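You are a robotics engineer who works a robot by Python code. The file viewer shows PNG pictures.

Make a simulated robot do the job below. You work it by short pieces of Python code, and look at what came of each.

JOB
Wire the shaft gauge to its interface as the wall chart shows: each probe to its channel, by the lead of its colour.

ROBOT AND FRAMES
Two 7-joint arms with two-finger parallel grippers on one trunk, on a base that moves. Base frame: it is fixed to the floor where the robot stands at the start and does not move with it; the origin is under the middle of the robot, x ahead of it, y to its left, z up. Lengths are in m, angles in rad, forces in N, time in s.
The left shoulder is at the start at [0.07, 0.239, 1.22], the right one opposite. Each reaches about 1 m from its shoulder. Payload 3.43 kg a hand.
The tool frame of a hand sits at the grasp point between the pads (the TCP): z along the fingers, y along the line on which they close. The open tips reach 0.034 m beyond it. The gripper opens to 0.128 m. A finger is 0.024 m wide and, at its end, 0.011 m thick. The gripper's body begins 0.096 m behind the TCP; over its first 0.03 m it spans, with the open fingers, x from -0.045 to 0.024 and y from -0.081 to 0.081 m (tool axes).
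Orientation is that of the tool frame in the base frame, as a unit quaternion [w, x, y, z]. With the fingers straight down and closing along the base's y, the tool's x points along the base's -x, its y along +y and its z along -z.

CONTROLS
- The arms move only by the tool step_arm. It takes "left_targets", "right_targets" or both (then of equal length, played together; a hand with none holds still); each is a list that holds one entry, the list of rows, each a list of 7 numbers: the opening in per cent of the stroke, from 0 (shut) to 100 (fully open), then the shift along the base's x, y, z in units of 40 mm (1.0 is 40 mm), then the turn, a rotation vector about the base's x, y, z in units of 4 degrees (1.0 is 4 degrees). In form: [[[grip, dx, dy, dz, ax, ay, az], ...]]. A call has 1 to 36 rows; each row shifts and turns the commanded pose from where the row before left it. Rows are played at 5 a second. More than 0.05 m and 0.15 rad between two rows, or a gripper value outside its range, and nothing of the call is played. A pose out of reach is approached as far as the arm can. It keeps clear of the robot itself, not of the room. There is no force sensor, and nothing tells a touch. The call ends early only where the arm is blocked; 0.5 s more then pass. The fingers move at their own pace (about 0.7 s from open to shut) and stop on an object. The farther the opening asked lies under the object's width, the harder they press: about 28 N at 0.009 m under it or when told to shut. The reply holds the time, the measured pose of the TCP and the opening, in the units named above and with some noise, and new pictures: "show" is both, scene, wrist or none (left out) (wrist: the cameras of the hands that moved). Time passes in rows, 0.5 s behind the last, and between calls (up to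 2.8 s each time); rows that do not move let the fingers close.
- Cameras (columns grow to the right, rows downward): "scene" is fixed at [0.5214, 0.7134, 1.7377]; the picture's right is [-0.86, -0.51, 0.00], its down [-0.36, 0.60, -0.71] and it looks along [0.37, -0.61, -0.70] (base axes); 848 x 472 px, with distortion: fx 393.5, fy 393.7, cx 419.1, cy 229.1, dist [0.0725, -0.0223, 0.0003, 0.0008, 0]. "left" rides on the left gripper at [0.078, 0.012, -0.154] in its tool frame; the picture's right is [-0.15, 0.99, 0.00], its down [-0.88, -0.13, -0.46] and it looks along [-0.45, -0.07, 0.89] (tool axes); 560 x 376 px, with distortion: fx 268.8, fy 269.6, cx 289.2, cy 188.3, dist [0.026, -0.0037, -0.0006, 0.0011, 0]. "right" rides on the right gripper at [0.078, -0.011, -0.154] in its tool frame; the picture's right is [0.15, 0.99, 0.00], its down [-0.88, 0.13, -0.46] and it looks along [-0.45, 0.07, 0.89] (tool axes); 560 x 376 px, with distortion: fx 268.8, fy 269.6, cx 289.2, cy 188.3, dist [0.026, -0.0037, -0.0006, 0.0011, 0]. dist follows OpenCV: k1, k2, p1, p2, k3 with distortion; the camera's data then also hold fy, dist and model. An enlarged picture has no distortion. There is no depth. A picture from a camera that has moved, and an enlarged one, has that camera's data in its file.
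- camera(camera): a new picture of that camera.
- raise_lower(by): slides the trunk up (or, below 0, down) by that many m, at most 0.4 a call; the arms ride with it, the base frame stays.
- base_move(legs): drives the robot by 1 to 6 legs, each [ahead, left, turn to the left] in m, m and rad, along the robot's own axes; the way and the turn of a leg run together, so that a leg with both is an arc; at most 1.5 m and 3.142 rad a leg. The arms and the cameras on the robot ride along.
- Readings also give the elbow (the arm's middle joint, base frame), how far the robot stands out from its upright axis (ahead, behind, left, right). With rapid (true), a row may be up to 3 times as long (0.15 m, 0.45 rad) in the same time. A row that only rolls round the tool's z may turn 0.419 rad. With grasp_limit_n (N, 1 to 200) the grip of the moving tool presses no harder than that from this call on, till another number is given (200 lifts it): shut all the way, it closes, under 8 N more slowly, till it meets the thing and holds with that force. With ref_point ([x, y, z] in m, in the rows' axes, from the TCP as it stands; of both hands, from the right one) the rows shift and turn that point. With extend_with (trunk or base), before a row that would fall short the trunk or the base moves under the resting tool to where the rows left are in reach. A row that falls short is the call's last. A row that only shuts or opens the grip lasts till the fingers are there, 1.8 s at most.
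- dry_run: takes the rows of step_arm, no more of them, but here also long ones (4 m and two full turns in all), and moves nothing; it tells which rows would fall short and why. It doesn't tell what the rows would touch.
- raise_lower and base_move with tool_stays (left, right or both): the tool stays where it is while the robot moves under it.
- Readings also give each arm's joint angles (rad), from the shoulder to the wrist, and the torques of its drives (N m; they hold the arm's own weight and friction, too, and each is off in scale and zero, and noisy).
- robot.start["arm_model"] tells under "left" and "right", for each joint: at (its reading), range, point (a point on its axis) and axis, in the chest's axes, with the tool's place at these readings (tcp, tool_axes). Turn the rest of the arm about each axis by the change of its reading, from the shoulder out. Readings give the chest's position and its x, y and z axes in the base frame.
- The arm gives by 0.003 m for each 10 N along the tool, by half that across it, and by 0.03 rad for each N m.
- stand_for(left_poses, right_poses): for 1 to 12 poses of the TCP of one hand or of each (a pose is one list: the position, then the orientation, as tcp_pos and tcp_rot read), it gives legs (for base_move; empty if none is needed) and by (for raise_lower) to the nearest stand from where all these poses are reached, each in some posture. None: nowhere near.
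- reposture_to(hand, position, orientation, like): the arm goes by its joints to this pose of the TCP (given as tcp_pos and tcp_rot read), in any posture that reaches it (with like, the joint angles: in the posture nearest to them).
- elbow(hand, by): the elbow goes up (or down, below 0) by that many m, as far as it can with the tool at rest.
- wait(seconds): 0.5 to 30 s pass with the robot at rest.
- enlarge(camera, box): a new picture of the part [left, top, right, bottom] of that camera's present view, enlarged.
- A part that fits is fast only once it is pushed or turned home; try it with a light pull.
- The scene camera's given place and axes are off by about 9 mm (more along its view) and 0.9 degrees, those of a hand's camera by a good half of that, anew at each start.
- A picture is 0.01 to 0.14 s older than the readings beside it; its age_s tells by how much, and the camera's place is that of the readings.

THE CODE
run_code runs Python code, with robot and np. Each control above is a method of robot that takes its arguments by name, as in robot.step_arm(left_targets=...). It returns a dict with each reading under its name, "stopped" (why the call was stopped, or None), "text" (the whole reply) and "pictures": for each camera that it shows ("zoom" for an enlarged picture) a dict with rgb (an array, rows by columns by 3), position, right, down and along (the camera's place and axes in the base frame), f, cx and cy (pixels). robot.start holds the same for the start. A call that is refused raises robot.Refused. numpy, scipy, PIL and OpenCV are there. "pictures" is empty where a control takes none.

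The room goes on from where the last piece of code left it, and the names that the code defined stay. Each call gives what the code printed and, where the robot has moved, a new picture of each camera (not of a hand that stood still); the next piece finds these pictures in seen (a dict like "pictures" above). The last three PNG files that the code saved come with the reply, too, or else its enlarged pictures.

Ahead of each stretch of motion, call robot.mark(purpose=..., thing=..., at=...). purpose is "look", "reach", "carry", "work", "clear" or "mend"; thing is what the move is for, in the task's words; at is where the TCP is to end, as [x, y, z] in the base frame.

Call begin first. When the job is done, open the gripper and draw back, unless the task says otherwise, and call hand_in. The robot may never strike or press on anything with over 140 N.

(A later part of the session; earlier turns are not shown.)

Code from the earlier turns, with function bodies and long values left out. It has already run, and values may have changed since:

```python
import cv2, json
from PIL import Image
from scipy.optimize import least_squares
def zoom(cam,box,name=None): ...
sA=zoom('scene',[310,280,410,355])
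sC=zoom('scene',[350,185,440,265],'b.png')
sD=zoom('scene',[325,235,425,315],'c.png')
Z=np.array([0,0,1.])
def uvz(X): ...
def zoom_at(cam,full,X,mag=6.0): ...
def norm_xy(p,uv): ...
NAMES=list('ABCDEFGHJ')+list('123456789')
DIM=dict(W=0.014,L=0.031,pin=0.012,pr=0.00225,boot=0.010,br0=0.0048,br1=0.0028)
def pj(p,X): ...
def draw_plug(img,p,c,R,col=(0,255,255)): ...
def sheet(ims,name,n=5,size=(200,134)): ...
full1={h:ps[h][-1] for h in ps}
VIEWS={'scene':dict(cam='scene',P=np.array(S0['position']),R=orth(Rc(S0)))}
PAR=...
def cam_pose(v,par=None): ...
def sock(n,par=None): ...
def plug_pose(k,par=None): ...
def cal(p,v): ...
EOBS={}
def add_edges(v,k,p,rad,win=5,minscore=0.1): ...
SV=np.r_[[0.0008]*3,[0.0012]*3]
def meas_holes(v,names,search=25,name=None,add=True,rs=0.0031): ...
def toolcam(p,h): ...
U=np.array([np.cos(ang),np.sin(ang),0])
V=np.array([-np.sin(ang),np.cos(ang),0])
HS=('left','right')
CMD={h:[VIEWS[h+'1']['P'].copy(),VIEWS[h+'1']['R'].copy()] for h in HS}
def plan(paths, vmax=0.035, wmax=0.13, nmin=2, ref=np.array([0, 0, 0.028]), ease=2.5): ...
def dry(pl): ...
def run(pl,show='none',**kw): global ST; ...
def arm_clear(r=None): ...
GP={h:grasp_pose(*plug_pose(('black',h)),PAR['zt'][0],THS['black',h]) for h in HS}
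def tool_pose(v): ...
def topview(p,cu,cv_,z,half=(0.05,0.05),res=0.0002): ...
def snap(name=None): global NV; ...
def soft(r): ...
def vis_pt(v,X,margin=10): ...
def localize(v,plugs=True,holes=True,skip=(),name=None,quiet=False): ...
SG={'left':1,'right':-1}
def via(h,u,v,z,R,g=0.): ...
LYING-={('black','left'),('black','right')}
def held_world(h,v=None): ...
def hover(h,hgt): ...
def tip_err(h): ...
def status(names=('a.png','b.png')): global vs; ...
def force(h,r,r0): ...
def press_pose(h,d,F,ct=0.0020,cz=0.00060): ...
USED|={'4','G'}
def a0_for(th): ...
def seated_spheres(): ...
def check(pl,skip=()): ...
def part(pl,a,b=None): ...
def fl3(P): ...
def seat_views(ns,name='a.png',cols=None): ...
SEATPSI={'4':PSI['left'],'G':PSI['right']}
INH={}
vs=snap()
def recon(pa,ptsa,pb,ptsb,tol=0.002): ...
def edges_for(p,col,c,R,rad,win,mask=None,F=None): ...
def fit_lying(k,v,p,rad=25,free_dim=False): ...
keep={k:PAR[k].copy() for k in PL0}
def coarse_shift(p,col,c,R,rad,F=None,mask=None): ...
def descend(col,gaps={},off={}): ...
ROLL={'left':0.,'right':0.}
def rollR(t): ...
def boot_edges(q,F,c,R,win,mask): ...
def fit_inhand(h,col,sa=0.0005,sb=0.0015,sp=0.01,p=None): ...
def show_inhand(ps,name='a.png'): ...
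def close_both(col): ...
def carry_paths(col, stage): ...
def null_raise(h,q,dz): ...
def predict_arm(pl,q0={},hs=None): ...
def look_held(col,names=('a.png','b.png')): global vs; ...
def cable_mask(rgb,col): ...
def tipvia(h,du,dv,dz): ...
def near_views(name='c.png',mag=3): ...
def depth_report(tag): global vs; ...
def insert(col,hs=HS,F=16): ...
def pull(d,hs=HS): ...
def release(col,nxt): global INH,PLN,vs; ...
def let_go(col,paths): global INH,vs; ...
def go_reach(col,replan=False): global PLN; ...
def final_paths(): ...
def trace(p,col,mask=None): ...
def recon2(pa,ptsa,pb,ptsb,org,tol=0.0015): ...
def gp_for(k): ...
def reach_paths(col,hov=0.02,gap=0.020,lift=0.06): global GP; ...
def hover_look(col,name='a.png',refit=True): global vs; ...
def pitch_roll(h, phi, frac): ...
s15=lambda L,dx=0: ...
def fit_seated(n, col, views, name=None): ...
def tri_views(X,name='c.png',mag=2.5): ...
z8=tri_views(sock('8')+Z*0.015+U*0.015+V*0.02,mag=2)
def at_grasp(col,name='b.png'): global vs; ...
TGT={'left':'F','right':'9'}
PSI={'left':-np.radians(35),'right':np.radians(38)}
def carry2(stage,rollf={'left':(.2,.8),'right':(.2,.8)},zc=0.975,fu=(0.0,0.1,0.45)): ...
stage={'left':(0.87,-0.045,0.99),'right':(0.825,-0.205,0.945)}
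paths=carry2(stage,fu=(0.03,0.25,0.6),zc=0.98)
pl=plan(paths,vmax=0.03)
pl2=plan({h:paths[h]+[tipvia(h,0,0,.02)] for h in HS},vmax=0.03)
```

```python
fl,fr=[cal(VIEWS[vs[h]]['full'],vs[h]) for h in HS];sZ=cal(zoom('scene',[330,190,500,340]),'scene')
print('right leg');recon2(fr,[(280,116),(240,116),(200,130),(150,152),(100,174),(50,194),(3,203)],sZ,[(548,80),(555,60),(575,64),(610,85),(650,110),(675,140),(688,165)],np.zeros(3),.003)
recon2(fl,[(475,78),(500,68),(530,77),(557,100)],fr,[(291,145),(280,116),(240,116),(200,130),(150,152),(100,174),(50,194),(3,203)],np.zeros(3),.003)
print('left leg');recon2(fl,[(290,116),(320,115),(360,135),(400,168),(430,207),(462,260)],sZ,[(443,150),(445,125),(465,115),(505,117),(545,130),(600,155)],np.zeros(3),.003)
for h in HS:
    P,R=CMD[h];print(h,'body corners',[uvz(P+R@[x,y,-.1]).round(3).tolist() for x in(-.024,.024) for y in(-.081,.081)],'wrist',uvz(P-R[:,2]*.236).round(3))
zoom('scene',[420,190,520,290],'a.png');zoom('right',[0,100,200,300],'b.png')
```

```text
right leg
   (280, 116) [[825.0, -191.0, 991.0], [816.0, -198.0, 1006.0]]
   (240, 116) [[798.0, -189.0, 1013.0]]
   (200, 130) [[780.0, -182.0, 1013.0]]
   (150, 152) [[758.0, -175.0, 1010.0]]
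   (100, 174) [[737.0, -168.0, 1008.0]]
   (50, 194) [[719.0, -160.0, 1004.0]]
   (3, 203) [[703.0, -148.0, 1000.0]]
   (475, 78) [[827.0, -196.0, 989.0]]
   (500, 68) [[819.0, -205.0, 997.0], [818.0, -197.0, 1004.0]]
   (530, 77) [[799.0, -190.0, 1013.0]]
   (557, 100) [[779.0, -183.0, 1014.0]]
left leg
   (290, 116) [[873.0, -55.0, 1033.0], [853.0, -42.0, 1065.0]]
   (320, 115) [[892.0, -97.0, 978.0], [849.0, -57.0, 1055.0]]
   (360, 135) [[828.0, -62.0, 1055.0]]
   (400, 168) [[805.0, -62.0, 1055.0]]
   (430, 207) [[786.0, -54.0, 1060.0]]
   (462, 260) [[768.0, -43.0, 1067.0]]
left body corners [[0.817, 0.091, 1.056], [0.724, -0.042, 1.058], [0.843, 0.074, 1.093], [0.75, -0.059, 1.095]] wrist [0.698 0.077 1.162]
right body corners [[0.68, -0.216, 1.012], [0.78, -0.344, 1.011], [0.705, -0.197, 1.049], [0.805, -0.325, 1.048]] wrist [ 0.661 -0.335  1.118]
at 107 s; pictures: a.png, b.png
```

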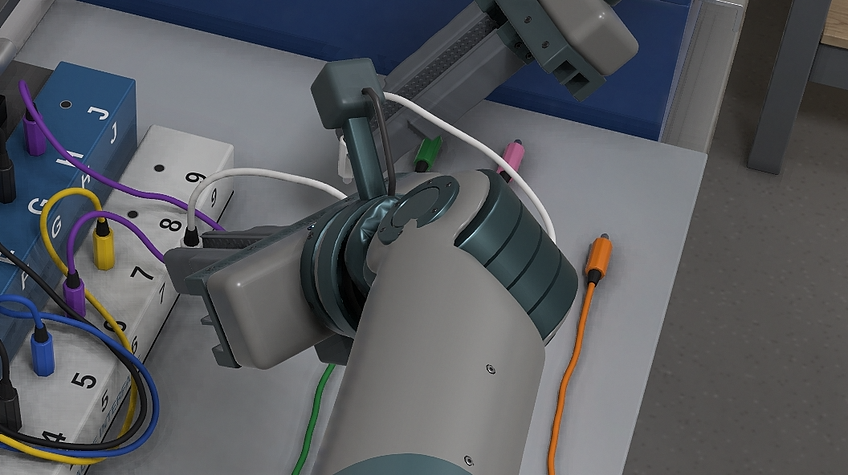

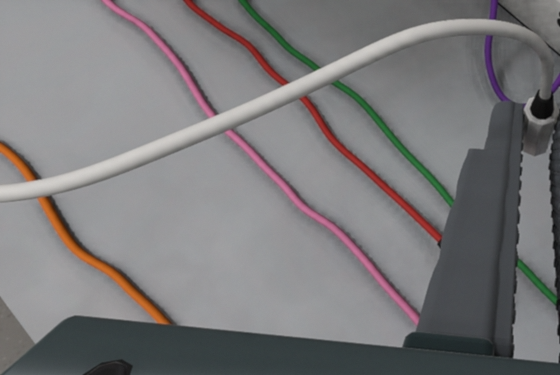

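```python
for h in HS: CMD[h]=list(tool_pose(vs[h]))
fp={'left':[tipvia('left',-.05,.02,.037),tipvia('left',-.012,.022,.022),tipvia('left',-.002,.018,.006),tipvia('left',0,0,.005)],
    'right':[tipvia('right',-.06,-.005,.016),tipvia('right',-.025,-.002,.010),tipvia('right',-.006,0,.007),tipvia('right',0,0,.006)]}
pl=plan(fp,vmax=0.022,ease=2);check(pl);predict_arm(pl)
R_hover=run(pl);arm_clear()
def look_held(col,names=('a.png','b.png'),refit=HS):
    global vs
    vs=snap();ps={}
    for h in HS:
        P,R=localize(vs[h],plugs=False,quiet=True)
        if h in INH:
            ps[h]=fit_inhand(h,col,sa=0.0003,sb=0.0005,sp=0.006) if h in refit else zoom_at(h,toolcam(full1[h],h),INH[h][0],6);t=tip_err(h)
            print('  ',h,'true-cmd',(uvz(P-CMD[h][0])*1000).round(1),'tip',t[0].round(2),'tilt',t[1].round(0),'holes',list(VIEWS[vs[h]]['H']))
    show_inhand(ps,names[0])
look_held('white',refit=('left',));zoom('scene',[345,190,475,300],'b.png');near_views()
```

```text
{'hands': (130, 'row', 10)}
 seated plugs {}
left pred q [ 1.57  0.34 -1.82  1.44 -2.2   0.6   0.89] elbow [0.662 0.333 1.212] min margin 0.42 cab 0.414
right pred q [ 1.62  0.83 -1.98  1.73 -2.09  0.39  0.63] elbow [ 0.568 -0.557  1.221] min margin 0.36 cab 0.065
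left rows 10 err mm [-0.6  1.5  0.7] mrad [-2.1 -1.7  6.2] gap 0.0116 elbow [0.661 0.338 1.212] q [1.574, 0.351, -1.815, 1.471, -2.238, 0.62, 0.934]
right rows 10 err mm [-0.4 -0.1 -0.2] mrad [ 3.7 -2.5  7.2] gap 0.0117 elbow [ 0.562 -0.558  1.22 ] q [1.613, 0.848, -1.963, 1.752, -2.108, 0.391, 0.628]
left forearm to cabinet 0.416; right forearm to cabinet 0.066; 
left in-hand d(a,s,k) mm [-0.02  0.03  0.02] pitch/yaw mrad [-2. -4.] roll 29 boot -0.09 res 0.05 57 c [ 1.7 -0.1 36. ]
   left true-cmd [-0.9  1.1  0.9] tip [-0.79  1.19  6.06] tilt [2. 1.] holes ['J', '8']
   right true-cmd [-1.1 -0.7  0.1] tip [-1.17 -0.4   6.23] tilt [1. 3.] holes ['F', 'J', '8']
at 110 s; pictures: scene, right, left, a.png, b.png, c.png
```

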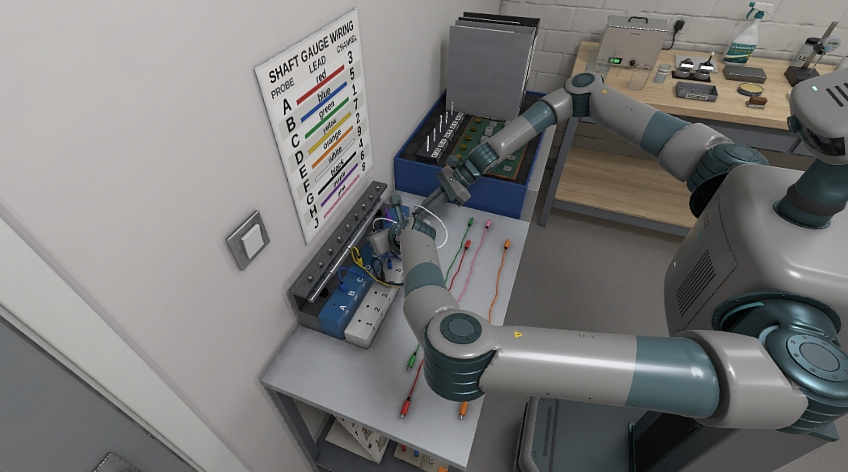

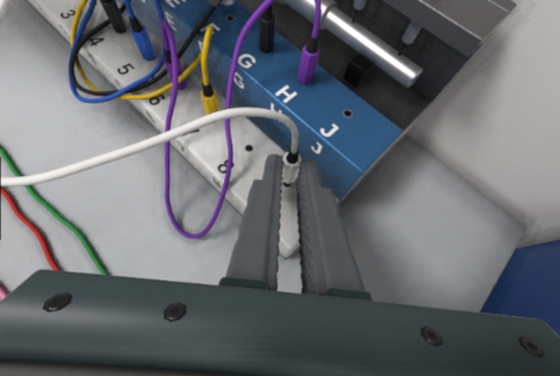

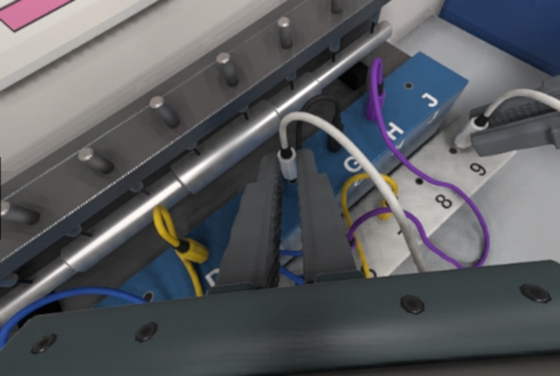

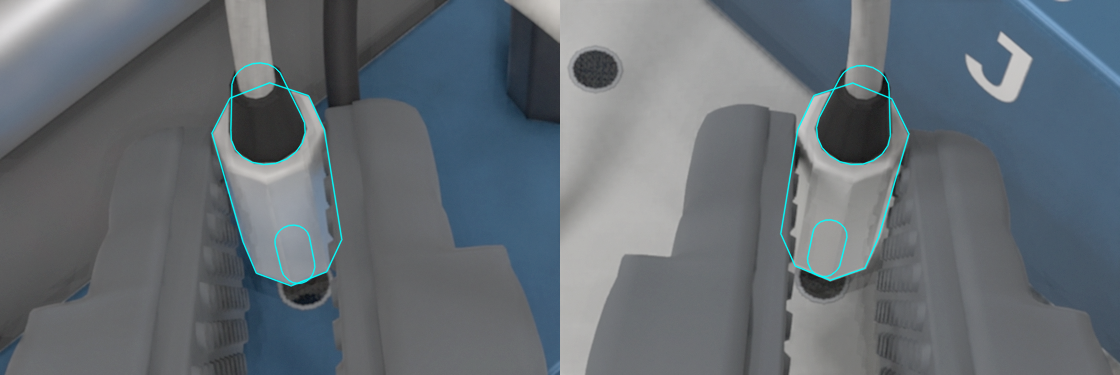

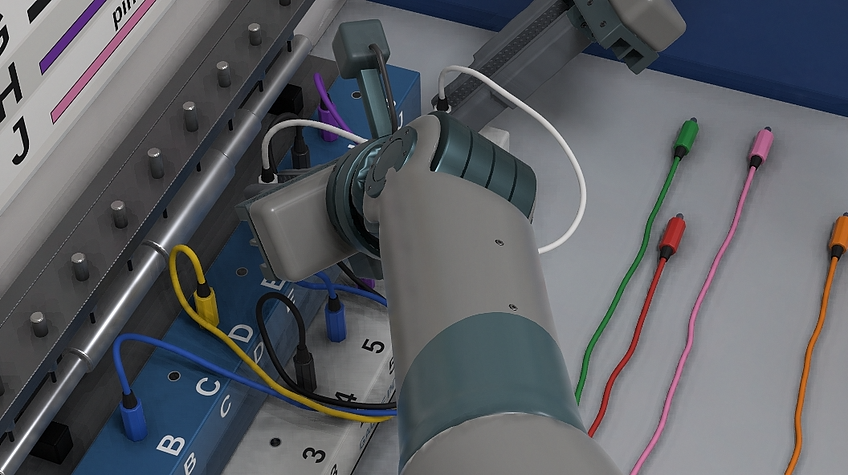

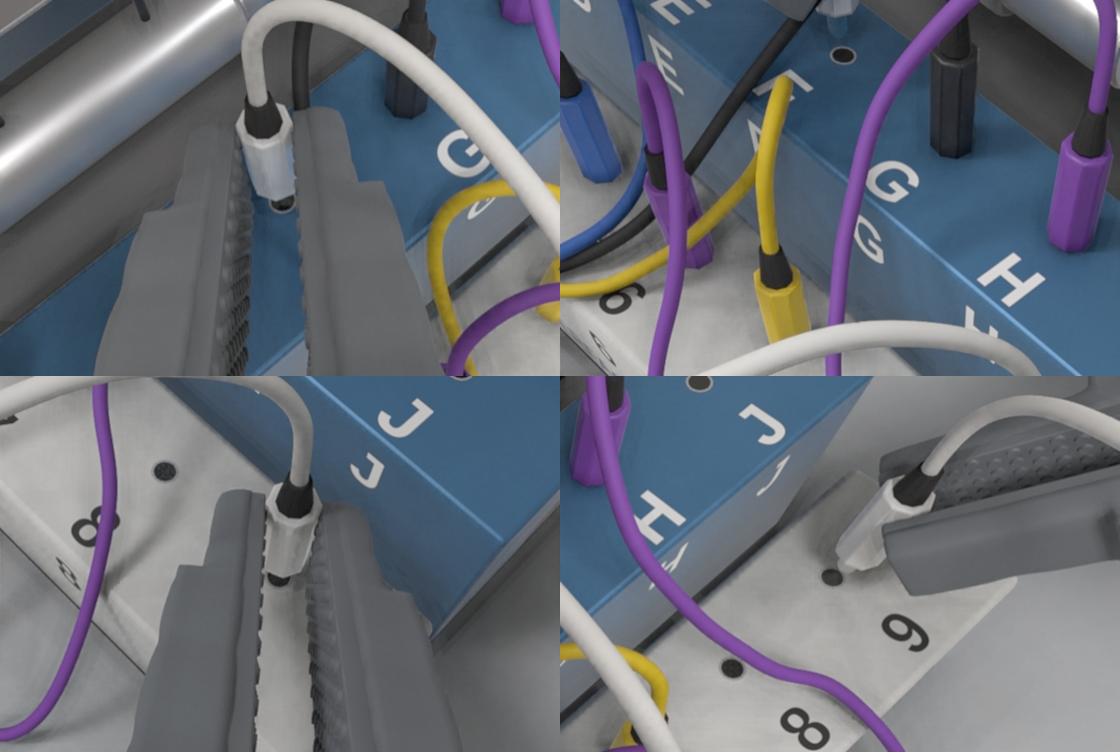

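```python
RES=0.00015;HALF=(0.0135,0.013)
def letter_ctr(n): return sock(n)-U*(0.0205 if n in'ABCDEFGHJ' else 0.023)
TEMPL={};ims=[]
for n in NAMES:
    X=letter_ctr(n);best=None
    for p in(sA,sC,sD):
        q=cal(p,'scene');uv=pj(q,X)[0];m=min(uv[0],uv[1],p['rgb'].shape[1]-uv[0],p['rgb'].shape[0]-uv[1])
        if best is None or m>best[0]: best=(m,q)
    c=uvz(X);im,_=topview(best[1],c[0],c[1],c[2],(0.0105,0.0105),RES);TEMPL[n]=im.astype(np.float32).mean(2);ims.append(im)
def find_letter(v,n,srch=0.003):
    cam=VIEWS[v]['cam'];f=cal(VIEWS[v]['full'],v);X=letter_ctr(n);p=zoom_at(cam,f,X,5);q=cal(p,v);c=uvz(X)
    corners=pj(q,np.array([X+U*a+V*b for a in(-.0105,.0105) for b in(-.0105,.0105)]))
    if corners.min()<0 or corners[:,0].max()>559 or corners[:,1].max()>374: return None
    k=int(round(srch/RES));im,_=topview(q,c[0],c[1],c[2],(0.0105+k*RES+1e-7,0.0105+k*RES+1e-7),RES);g=cv2.GaussianBlur(im.astype(np.float32).mean(2),(0,0),1.8)
    s=cv2.matchTemplate(g,TEMPL[n],cv2.TM_CCOEFF_NORMED);j,i=np.unravel_index(s.argmax(),s.shape)
    if not(0<i<s.shape[1]-1 and 0<j<s.shape[0]-1): return None
    di=(s[j,i-1]-s[j,i+1])/(2*(s[j,i-1]-2*s[j,i]+s[j,i+1]));dj=(s[j-1,i]-s[j+1,i])/(2*(s[j-1,i]-2*s[j,i]+s[j+1,i]))
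    Y=X-U*(j+dj-(s.shape[0]-1)/2)*RES-V*(i+di-(s.shape[1]-1)/2)*RES
    return norm_xy(p,pj(q,Y)[0]),float(s.max()),uvz(Y-X)[:2]*1000
sheet(ims,'a.png',9,(140,140));print([t.shape for t in TEMPL.values()][:2])
for h in HS:
    for n in NAMES:
        if vis_pt(vs[h],letter_ctr(n),14):
            r_=find_letter(vs[h],n)
            if r_: print(h,n,round(r_[1],3),r_[2].round(2))
```

```text
[(140, 140), (140, 140)]
left G 0.438 [0.03 0.11]
left H 0.902 [ 0.   -0.08]
left J 0.988 [ 0.1  -0.11]
left 7 0.562 [-0.1   2.23]
left 8 0.954 [-0.13 -0.07]
left 9 0.982 [-0.06 -0.12]
right F 0.687 [0.2  0.11]
right G 0.95 [ 0.08 -0.08]
right H 0.988 [-0. -0.]
right J 0.989 [-0.01 -0.03]
right 4 0.475 [ 0.26 -0.14]
right 5 0.961 [ 0.16 -0.09]
right 6 0.709 [ 0.13 -0.06]
right 7 0.581 [ 0.09 -0.16]
right 8 0.674 [-0.03  0.01]
at 110 s; pictures: a.png
```

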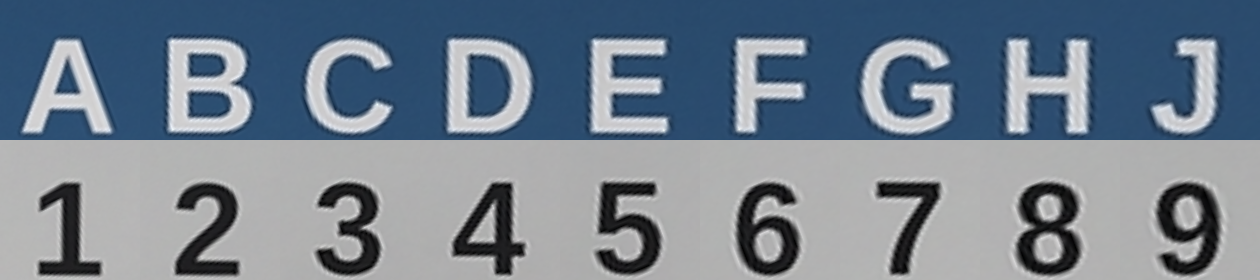

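```python
def lm(n): return letter_ctr(n[1]) if len(n)==2 else sock(n)
def solve_view(v,E,H):
    S=np.array([DIM['L'],DIM['W'],DIM['W']])
    def f(x,raw=False):
        par=dict(PAR);par['v',v]=x;P,R=cam_pose(v,par);out=[x/SV/1.3];inf={}
        for k,(um,n,xy,ff) in E.items():
            c0,Rp=plug_pose(k);c=(c0+(um*S)@Rp.T-P)@R;e=((c[:,:2]/c[:,2:]-xy)*n).sum(1)+PAR['bias'][0]/ff
            out.append(soft(e*c[:,2]/0.00025)*np.sqrt(min(1,8/len(e))));inf[k[0]]=round(float(np.sqrt(np.mean((e*c[:,2])**2)))*1000,2)
        for n,xy in H.items():
            c=(lm(n)-P)@R;e=(c[:2]/c[2]-xy)*c[2];out.append(soft(e/(0.00008 if len(n)==1 else 0.00012)));inf[n]=round(float(np.linalg.norm(e))*1000,2)
        return inf if raw else np.concatenate(out)
    s=least_squares(f,PAR.get(('v',v),np.zeros(6)),x_scale=SV);PAR['v',v]=s.x
    return f(s.x,True),np.sqrt(np.diag(np.linalg.inv(s.jac.T@s.jac)))
def localize(v,plugs=True,holes=True,skip=(),name=None,quiet=False):
    h=VIEWS[v]['cam'];E={};H={};T={}
    if plugs:
        for k in LYING:
            if k[0]in('black','white') or k in skip: continue
            c,R=plug_pose(k)
            if all(vis_pt(v,c+R[:,0]*a,14) for a in(-.016,0,.016)): T[k]=zoom_at(h,cal(VIEWS[v]['full'],v),c,4.5)
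    if holes:
        f=cal(VIEWS[v]['full'],v);steep=lambda X:(f['position']-X)[2]/np.linalg.norm(f['position']-X)>0.4
        hs=meas_holes(v,[n for n in NAMES if n not in USED and vis_pt(v,sock(n)) and steep(sock(n))],30,name)
        for n,x in hs.items():
            if x[3]<0.035 and 5.9<x[2][1]<11 and x[2][0]>3: H[n]=x[0]
        for n in NAMES:
            if vis_pt(v,letter_ctr(n),14) and steep(letter_ctr(n)):
                r_=find_letter(v,n,0.004)
                if r_ and r_[1]>0.66: H['l'+n]=r_[0]
    for rad in((40,10) if T else (0,)):
        for k,p in T.items():
            if add_edges(v,k,p,rad,5,0.18): E[k]=EOBS.pop((v,k))
        inf,sd=solve_view(v,E,H)
    VIEWS[v]['E']=E;VIEWS[v]['H']=H
    if not quiet: print(v,(PAR['v',v]*1000).round(1),'sd',(sd*1000).round(2),inf)
    return tool_pose(v)
for h in HS: localize(vs[h],plugs=False);print(tip_err(h))
def hole_overlay(name='b.png'):
    ims=[]
    for h in INH:
        p=cal(zoom_at(h,cal(VIEWS[vs[h]]['full'],vs[h]),sock(TGT[h])+Z*.01,6),vs[h]);im=(255*(p['rgb']/255.)**0.65).astype(np.uint8);t=np.linspace(0,2*np.pi,24,endpoint=False)
        for x in pj(p,sock(TGT[h])+0.00325*(np.cos(t)[:,None]*U+np.sin(t)[:,None]*V)): cv2.circle(im,tuple((x*16).astype(int)),10,(255,0,0),-1,cv2.LINE_AA,4)
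        c,R=held_world(h);draw_plug(im,p,c,R@rollR(ROLL[h]));ims.append(im)
    Image.fromarray(np.hstack(ims)).save(name)
hole_overlay()
d=insert('white',F=18)
if all(9.3<x<11.2 for x in d.values()): d2=pull(d)
SEATPSI.update({TGT[h]:PSI[h] for h in HS});seat_views(list(TGT.values()));near_views()
```

```text
left44 [-0.4 -0.6  0.4 -0.3 -0.6 -0.8] sd [0.21 0.17 0.3  1.35 1.26 0.99] {'J': 0.05, '8': 0.02, 'lH': 0.05, 'lJ': 0.08, 'l8': 0.06, 'l9': 0.02}
(array([-0.694 ,  1.0844,  5.8817]), array([2.1827, 0.4938]))
right44 [ 0.3 -0.8  0.3 -0.6  1.4 -0.1] sd [0.14 0.09 0.21 0.93 1.08 0.73] {'F': 0.06, 'J': 0.1, '8': 0.11, 'lF': 0.14, 'lG': 0.07, 'lH': 0.02, 'lJ': 0.02, 'l5': 0.06, 'l6': 0.05, 'l8': 0.07}
(array([-1.1938, -0.4248,  6.2737]), array([0.6982, 3.052 ]))
left rows 8 err mm [ 0.2 -0.6  9.2] mrad [ -6.9 -24.3   5.8] gap 0.0116 elbow [0.663 0.33  1.204] q [1.553, 0.33, -1.824, 1.422, -2.208, 0.599, 0.892]
right rows 8 err mm [-1.6 -0.5  8.8] mrad [  8.4 -21.   -4.6] gap 0.0117 elbow [ 0.57  -0.551  1.216] q [1.604, 0.82, -1.986, 1.721, -2.135, 0.389, 0.661]
pressed left give [-0.7  0.2 10.5] tip [ 0.35 -0.27 -9.63] tilt [-7.  9.] nH 7 Fz 14.3
pressed right give [-1.  -0.3 10.5] tip [ 0.11 -0.12 -9.71] tilt [ -7. -15.] nH 9 Fz 11.5
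left rows 4 err mm [ 1.6 -1.3 -3.6] mrad [6.2 5.6 0.1] gap 0.0116 elbow [0.663 0.336 1.201] q [1.546, 0.346, -1.805, 1.457, -2.257, 0.614, 0.923]
right rows 4 err mm [ 0.8  1.2 -2.4] mrad [-7.8  6.3 -5.1] gap 0.0117 elbow [ 0.569 -0.557  1.212] q [1.59, 0.84, -1.963, 1.74, -2.155, 0.387, 0.672]
pulled  left give [ 0.8 -0.7 -2.3] tip [ 0.62 -0.35 -9.7 ] tilt [3. 2.] nH 7 Fz -3.5
pulled  right give [ 0.5  0.2 -2.1] tip [ 0.15 -0.08 -9.68] tilt [-3.  1.] nH 9 Fz -3.9
at 113 s; pictures: scene, right, left, b.png, a.png, c.png
```

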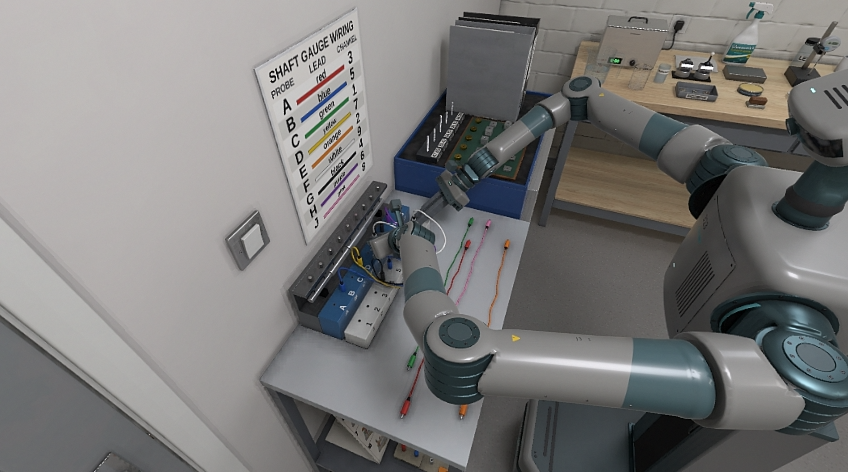

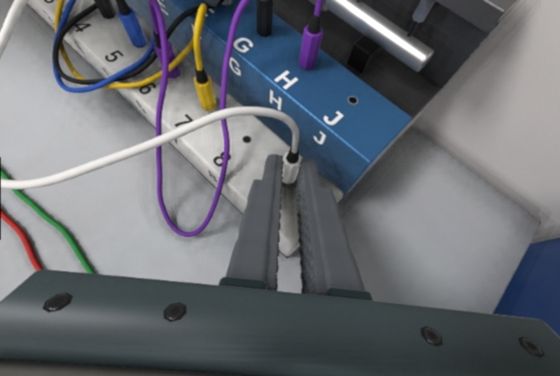

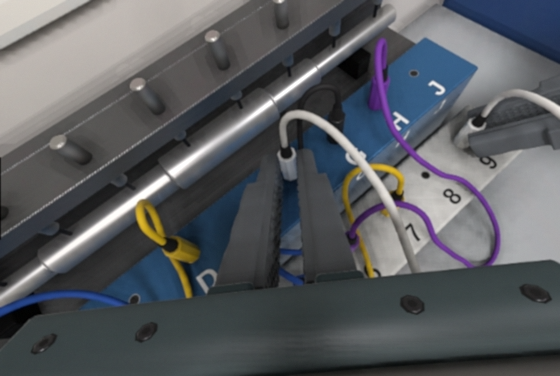

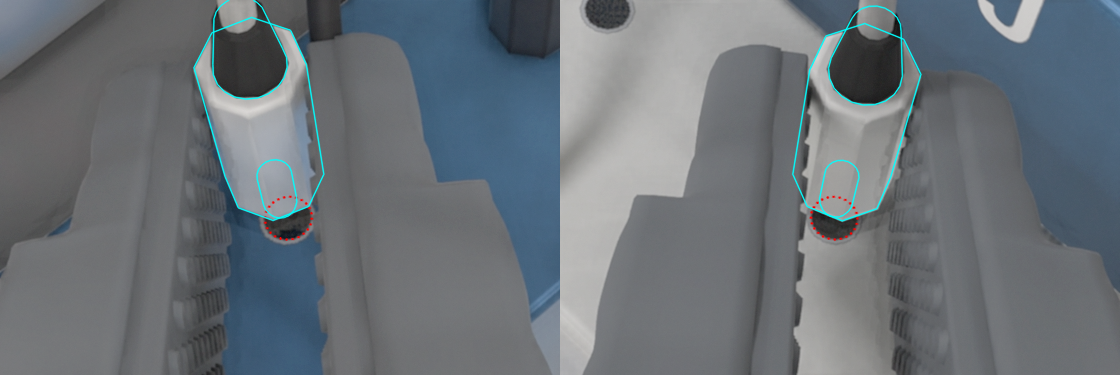

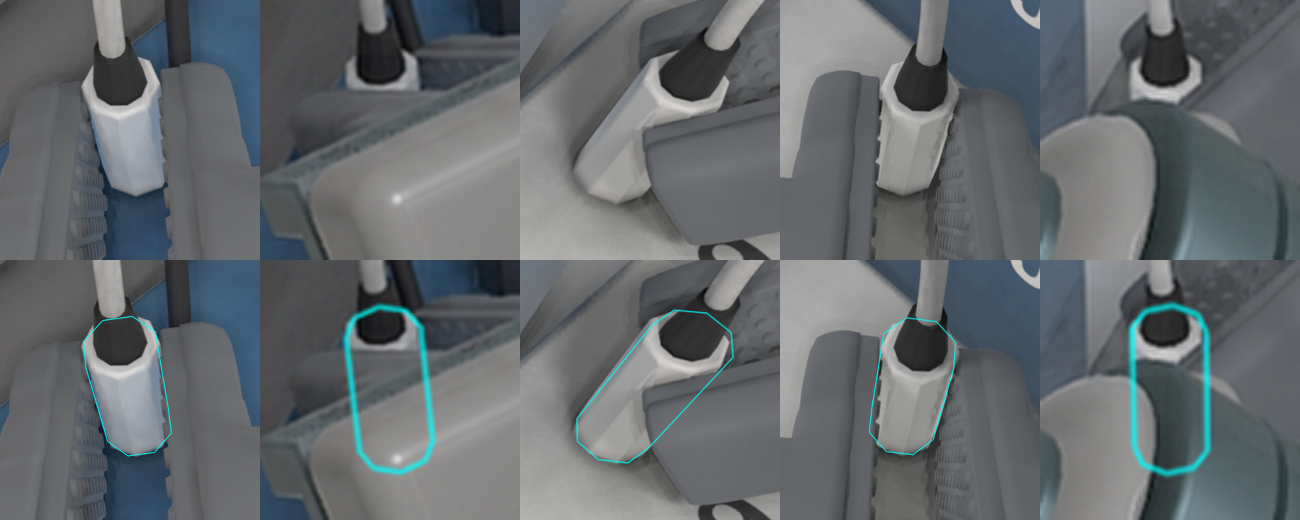

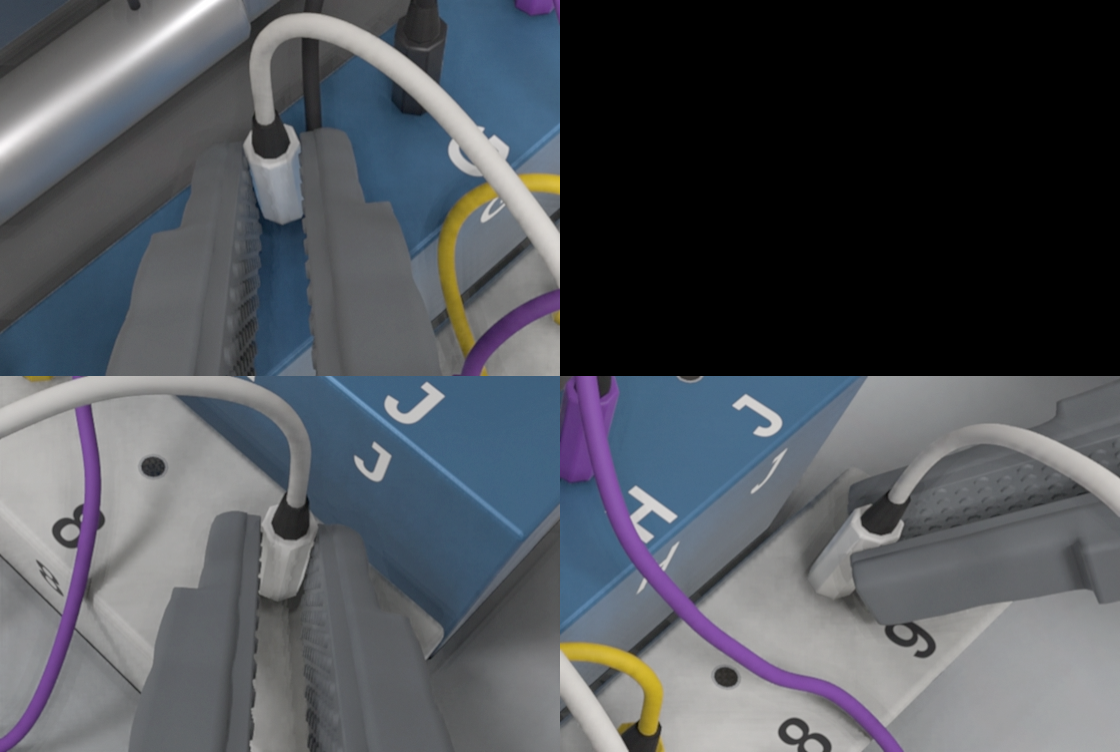

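```python
fl,fr=[cal(VIEWS[vs[h]]['full'],vs[h]) for h in HS];sZ=cal(zoom('scene',[345,190,475,300],'a.png'),'scene')
Image.fromarray(np.hstack([cv2.resize(f['rgb'],None,fx=1.5,fy=1.5,interpolation=cv2.INTER_CUBIC) for f in(fl,fr)])).save('b.png')
```

```text
at 113 s; pictures: a.png, b.png
```

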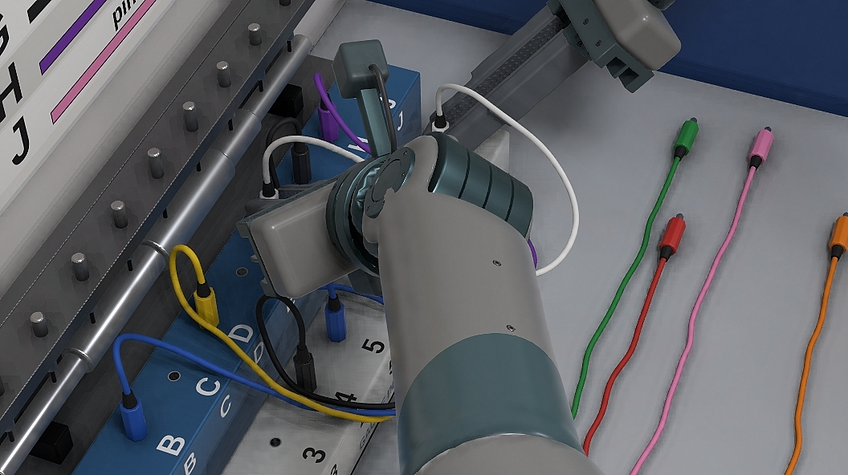

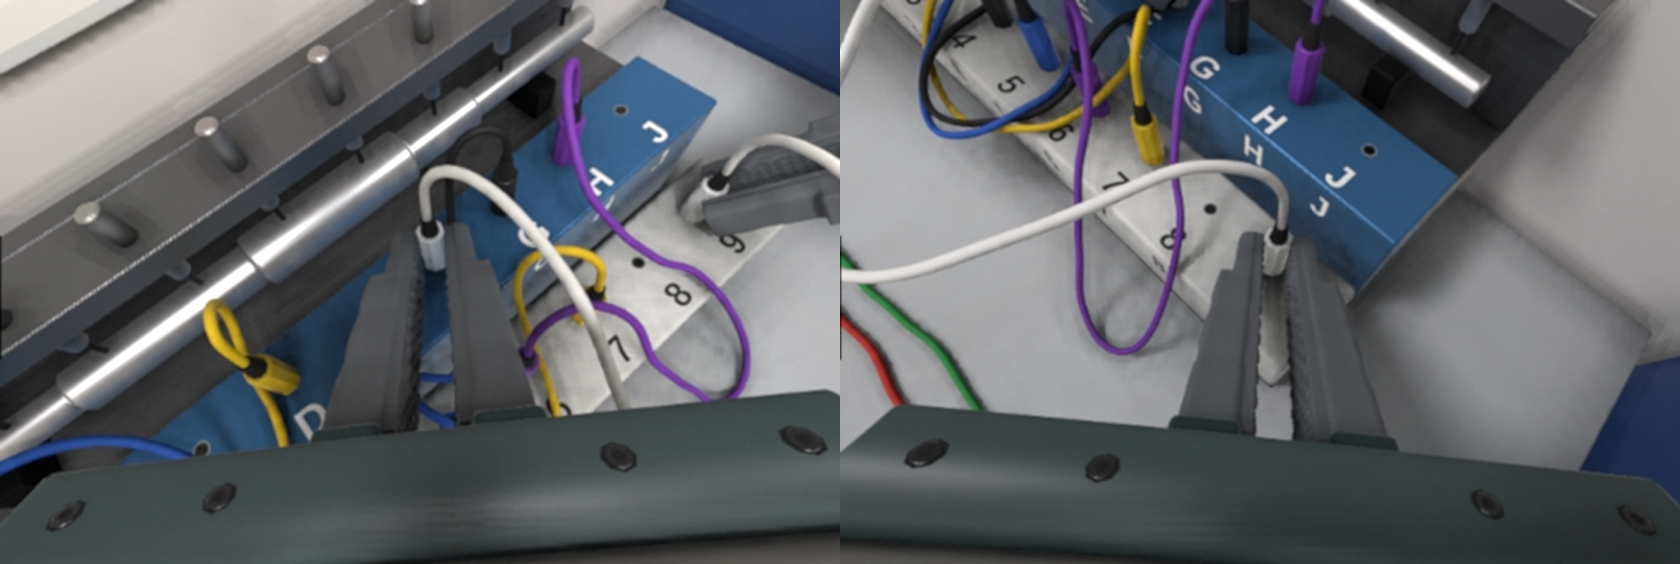

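```python
sR=[(440,110),(438,92),(455,88),(490,107),(530,140),(562,175),(576,215),(568,250),(540,272),(490,285),(440,275)]
print('right leg');recon2(fr,s15([(1260,170),(1200,167),(1120,190),(1030,228),(940,262),(880,277),(845,274)],840),sZ,sR,np.zeros(3),.003)
print('left leg');recon2(fl,s15([(445,171),(490,190),(540,240),(585,305),(605,360),(618,400)]),sZ,[(268,175),(268,150),(290,138),(325,145),(365,160),(410,195),(440,240)],np.zeros(3),.003)
print('left leg, right cam');recon2(fr,s15([(845,60),(860,30),(878,2)],840),fl,s15([(540,240),(585,305),(605,360),(618,400),(635,470),(650,560)]),np.zeros(3),.004)
for h in HS:
    P,R=CMD[h];print(h,'body corners',[uvz(P+R@[x,y,-.1]).round(3).tolist() for x in(-.024,.024) for y in(-.081,.081)])
```

```text
right leg
   (280.0, 113.33333333333333) [[949.0, -187.0, 960.0], [946.0, -189.0, 966.0]]
   (240.0, 111.33333333333333) [[925.0, -182.0, 978.0]]
   (186.66666666666666, 126.66666666666667) [[902.0, -171.0, 977.0]]
   (126.66666666666667, 152.0) [[876.0, -161.0, 972.0], [879.0, -96.0, 889.0]]
   (66.66666666666667, 174.66666666666666) [[852.0, -149.0, 966.0], [842.0, -102.0, 911.0]]
   (26.666666666666668, 184.66666666666666) [[837.0, -137.0, 961.0], [827.0, -108.0, 928.0]]
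   (3.3333333333333335, 182.66666666666666) [[830.0, -128.0, 959.0], [824.0, -110.0, 940.0]]
left leg
   (296.6666666666667, 114.0) [[1027.0, -82.0, 974.0], [1009.0, -70.0, 1001.0]]
   (326.6666666666667, 126.66666666666667) [[990.0, -73.0, 1007.0]]
   (360.0, 160.0) [[966.0, -71.0, 1007.0]]
   (390.0, 203.33333333333334) [[943.0, -63.0, 1011.0]]
   (403.3333333333333, 240.0) [[931.0, -53.0, 1018.0]]
   (412.0, 266.6666666666667) [[924.0, -47.0, 1021.0]]
left leg, right cam
   (3.3333333333333335, 40.0) []
   (13.333333333333334, 20.0) [[883.0, -39.0, 960.0]]
   (25.333333333333332, 1.3333333333333333) [[894.0, -45.0, 970.0]]
left body corners [[0.963, 0.074, 1.012], [0.87, -0.058, 1.013], [0.988, 0.058, 1.049], [0.895, -0.075, 1.051]]
right body corners [[0.805, -0.212, 0.979], [0.905, -0.339, 0.977], [0.83, -0.193, 1.016], [0.93, -0.321, 1.014]]
at 113 s; pictures: none, as the robot has not moved
```

```python
paths,t=release('white','orange');let_go('white',paths)
for n,c in(('F','white'),('9','white')): fit_seated(n,c,[vs['left'],vs['right'],'scene'])
zoom('scene',[335,190,485,320],'c.png')
```

```text
{'l blue': (np.float64(7.7), 'row', 0, 'pt', 1), 'r white': (np.float64(6.6), 'row', 0, 'pt', 25), 'r blue': (np.float64(18.4), 'row', 0, 'pt', 27), 'hands': (39, 'row', 23)}
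 seated plugs {'lG': (23, 0, 27)}
left pred q [ 1.87  0.34 -2.36  2.09 -1.59  1.53  0.08] elbow [0.65  0.339 1.314] min margin 0.2 cab 0.411
right pred q [ 1.9   0.19 -2.39  2.04 -1.5   1.46  0.09] elbow [ 0.665 -0.32   1.331] min margin 0.17 cab 0.052
every row is in reach
{'left': 0.0197, 'right': 0.0198} None
left rows 4 err mm [-0.7 -1.  -1. ] mrad [ 7.1 -5.3  2.9] gap 0.0197 elbow [0.639 0.387 1.234] q [1.611, 0.469, -1.813, 1.684, -2.271, 0.7, 0.967]
right rows 4 err mm [ 0.2  0.2 -0.6] mrad [-3.6 -1.1 -1.5] gap 0.0198 elbow [ 0.535 -0.589  1.235] q [1.667, 0.944, -1.965, 1.892, -2.107, 0.475, 0.62]
F white gap under body 0.03 +- 0.24 mm off [ 0.14 -0.16] tilt deg [1.1 0.9] res 0.14 [('left47', 68), ('scene', 27)]
9 white gap under body 0.06 +- 0.14 mm off [0.1 0. ] tilt deg [-0.2  1. ] res 0.12 [('left47', 83), ('right47', 74), ('scene', 10)]
at 116 s; pictures: scene, right, left, a.png, b.png, c.png
```

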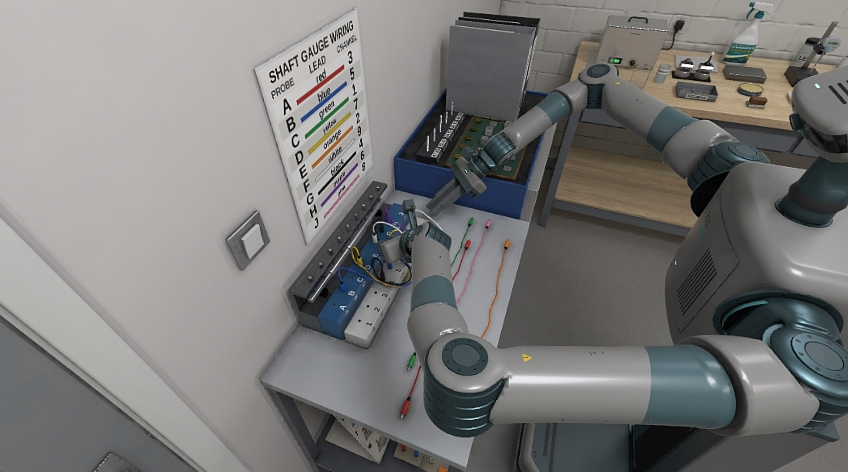

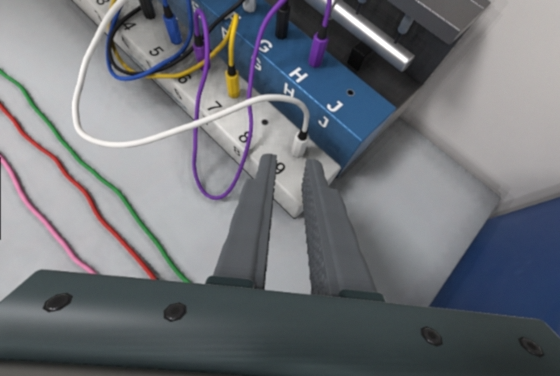

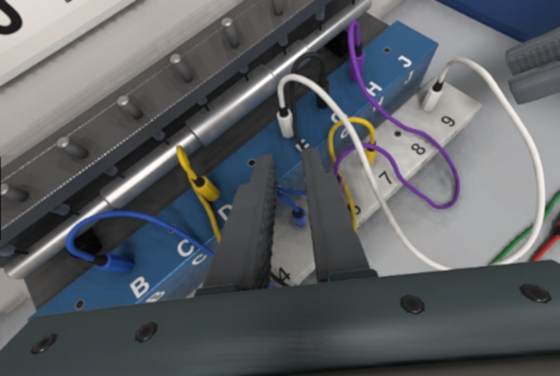

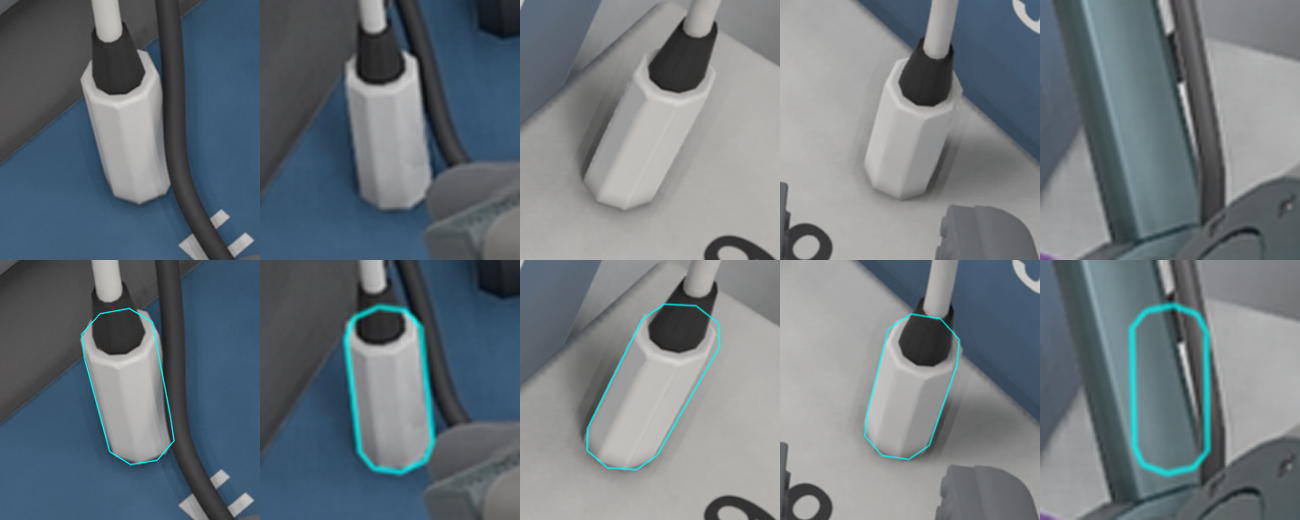

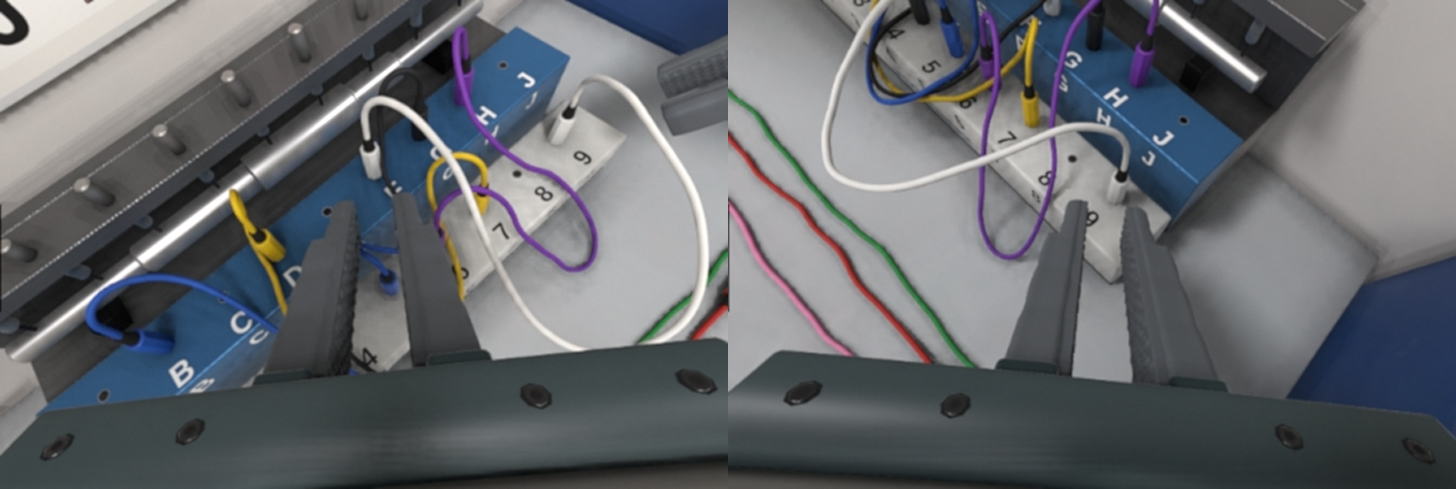

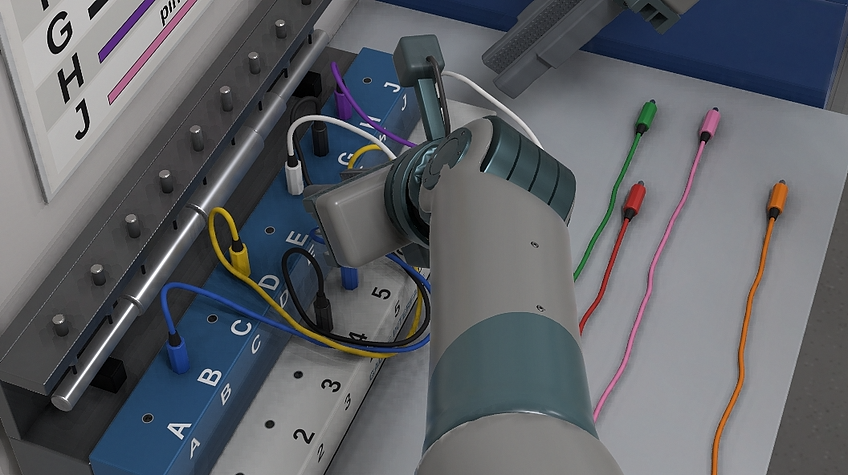

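```python
fl,fr=[cal(VIEWS[vs[h]]['full'],vs[h]) for h in HS]
recon2(fl,[(443,68),(462,60),(495,85),(525,135),(541,190),(535,235),(510,258),(445,267),(415,252),(388,215),(368,165),(340,115)],fr,[(304,130),(303,108),(280,98),(245,103),(200,122),(150,138),(105,143),(80,130),(76,95),(88,50),(105,8),(115,-15)],np.zeros(3),.003)
go_reach('orange');hover_look('orange');zoom('scene',[335,190,485,320],'c.png')
```

```text
(443, 68) [[954.0, -195.0, 951.0], [952.0, -191.0, 955.0]]
   (462, 60) [[945.0, -203.0, 960.0], [942.0, -192.0, 969.0]]
   (495, 85) [[909.0, -175.0, 980.0]]
   (525, 135) [[871.0, -160.0, 972.0], [876.0, -112.0, 1021.0]]
   (541, 190) [[841.0, -139.0, 962.0], [850.0, -110.0, 998.0]]
   (535, 235) [[825.0, -115.0, 954.0], [830.0, -105.0, 970.0]]
   (510, 258) [[823.0, -97.0, 943.0], [825.0, -94.0, 950.0]]
   (445, 267) [[836.0, -81.0, 891.0], [848.0, -60.0, 949.0]]
   (415, 252) [[859.0, -79.0, 872.0], [868.0, -50.0, 958.0]]
   (388, 215) [[901.0, -91.0, 867.0], [896.0, -49.0, 980.0]]
   (368, 165) [[951.0, -113.0, 881.0]]
   (340, 115) []
left rows 19 err mm [ 0.4 -1.7 -1.8] mrad [ 1.3  2.1 -3.2] gap 0.0197 elbow [0.648 0.356 1.292] q [1.799, 0.377, -2.283, 2.093, -1.628, 1.618, 0.094]
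right rows 19 err mm [ 0.3  0.6 -0.5] mrad [ 3.2 -1.6  1.1] gap 0.0198 elbow [ 0.67  -0.35   1.302] q [1.813, 0.274, -2.281, 2.047, -1.569, 1.587, 0.11]
left forearm to cabinet 0.429; right forearm to cabinet 0.2; 
left48 [ 1.2 -0.   0.2  0.1 -0.1  0.4] sd [0.31 0.56 0.41 1.36 1.54 1.26] {'pink': 0.31, 'red': 0.36}
  true-cmd [ 1.7 -1.2 -1.5] [ 1.4  1.9 -2.3]
('orange', 'left') moved mm [ 0.35 -0.42] deg 1.4 rms 0.27 n 103 ddim [-0.    0.01]
right48 [-0.1 -0.1 -0.2 -0.8 -0.3  0.5] sd [0.54 0.5  0.42 1.32 1.5  1.32] {'green': 0.25, 'red': 0.38}
  true-cmd [0.2 0.  0.1] [ 1.7 -1.7  0.8]
('orange', 'right') moved mm [-0.37 -0.01] deg -0.5 rms 0.29 n 103 ddim [-0.    0.01]
at 122 s; pictures: scene, right, left, a.png, c.png
```

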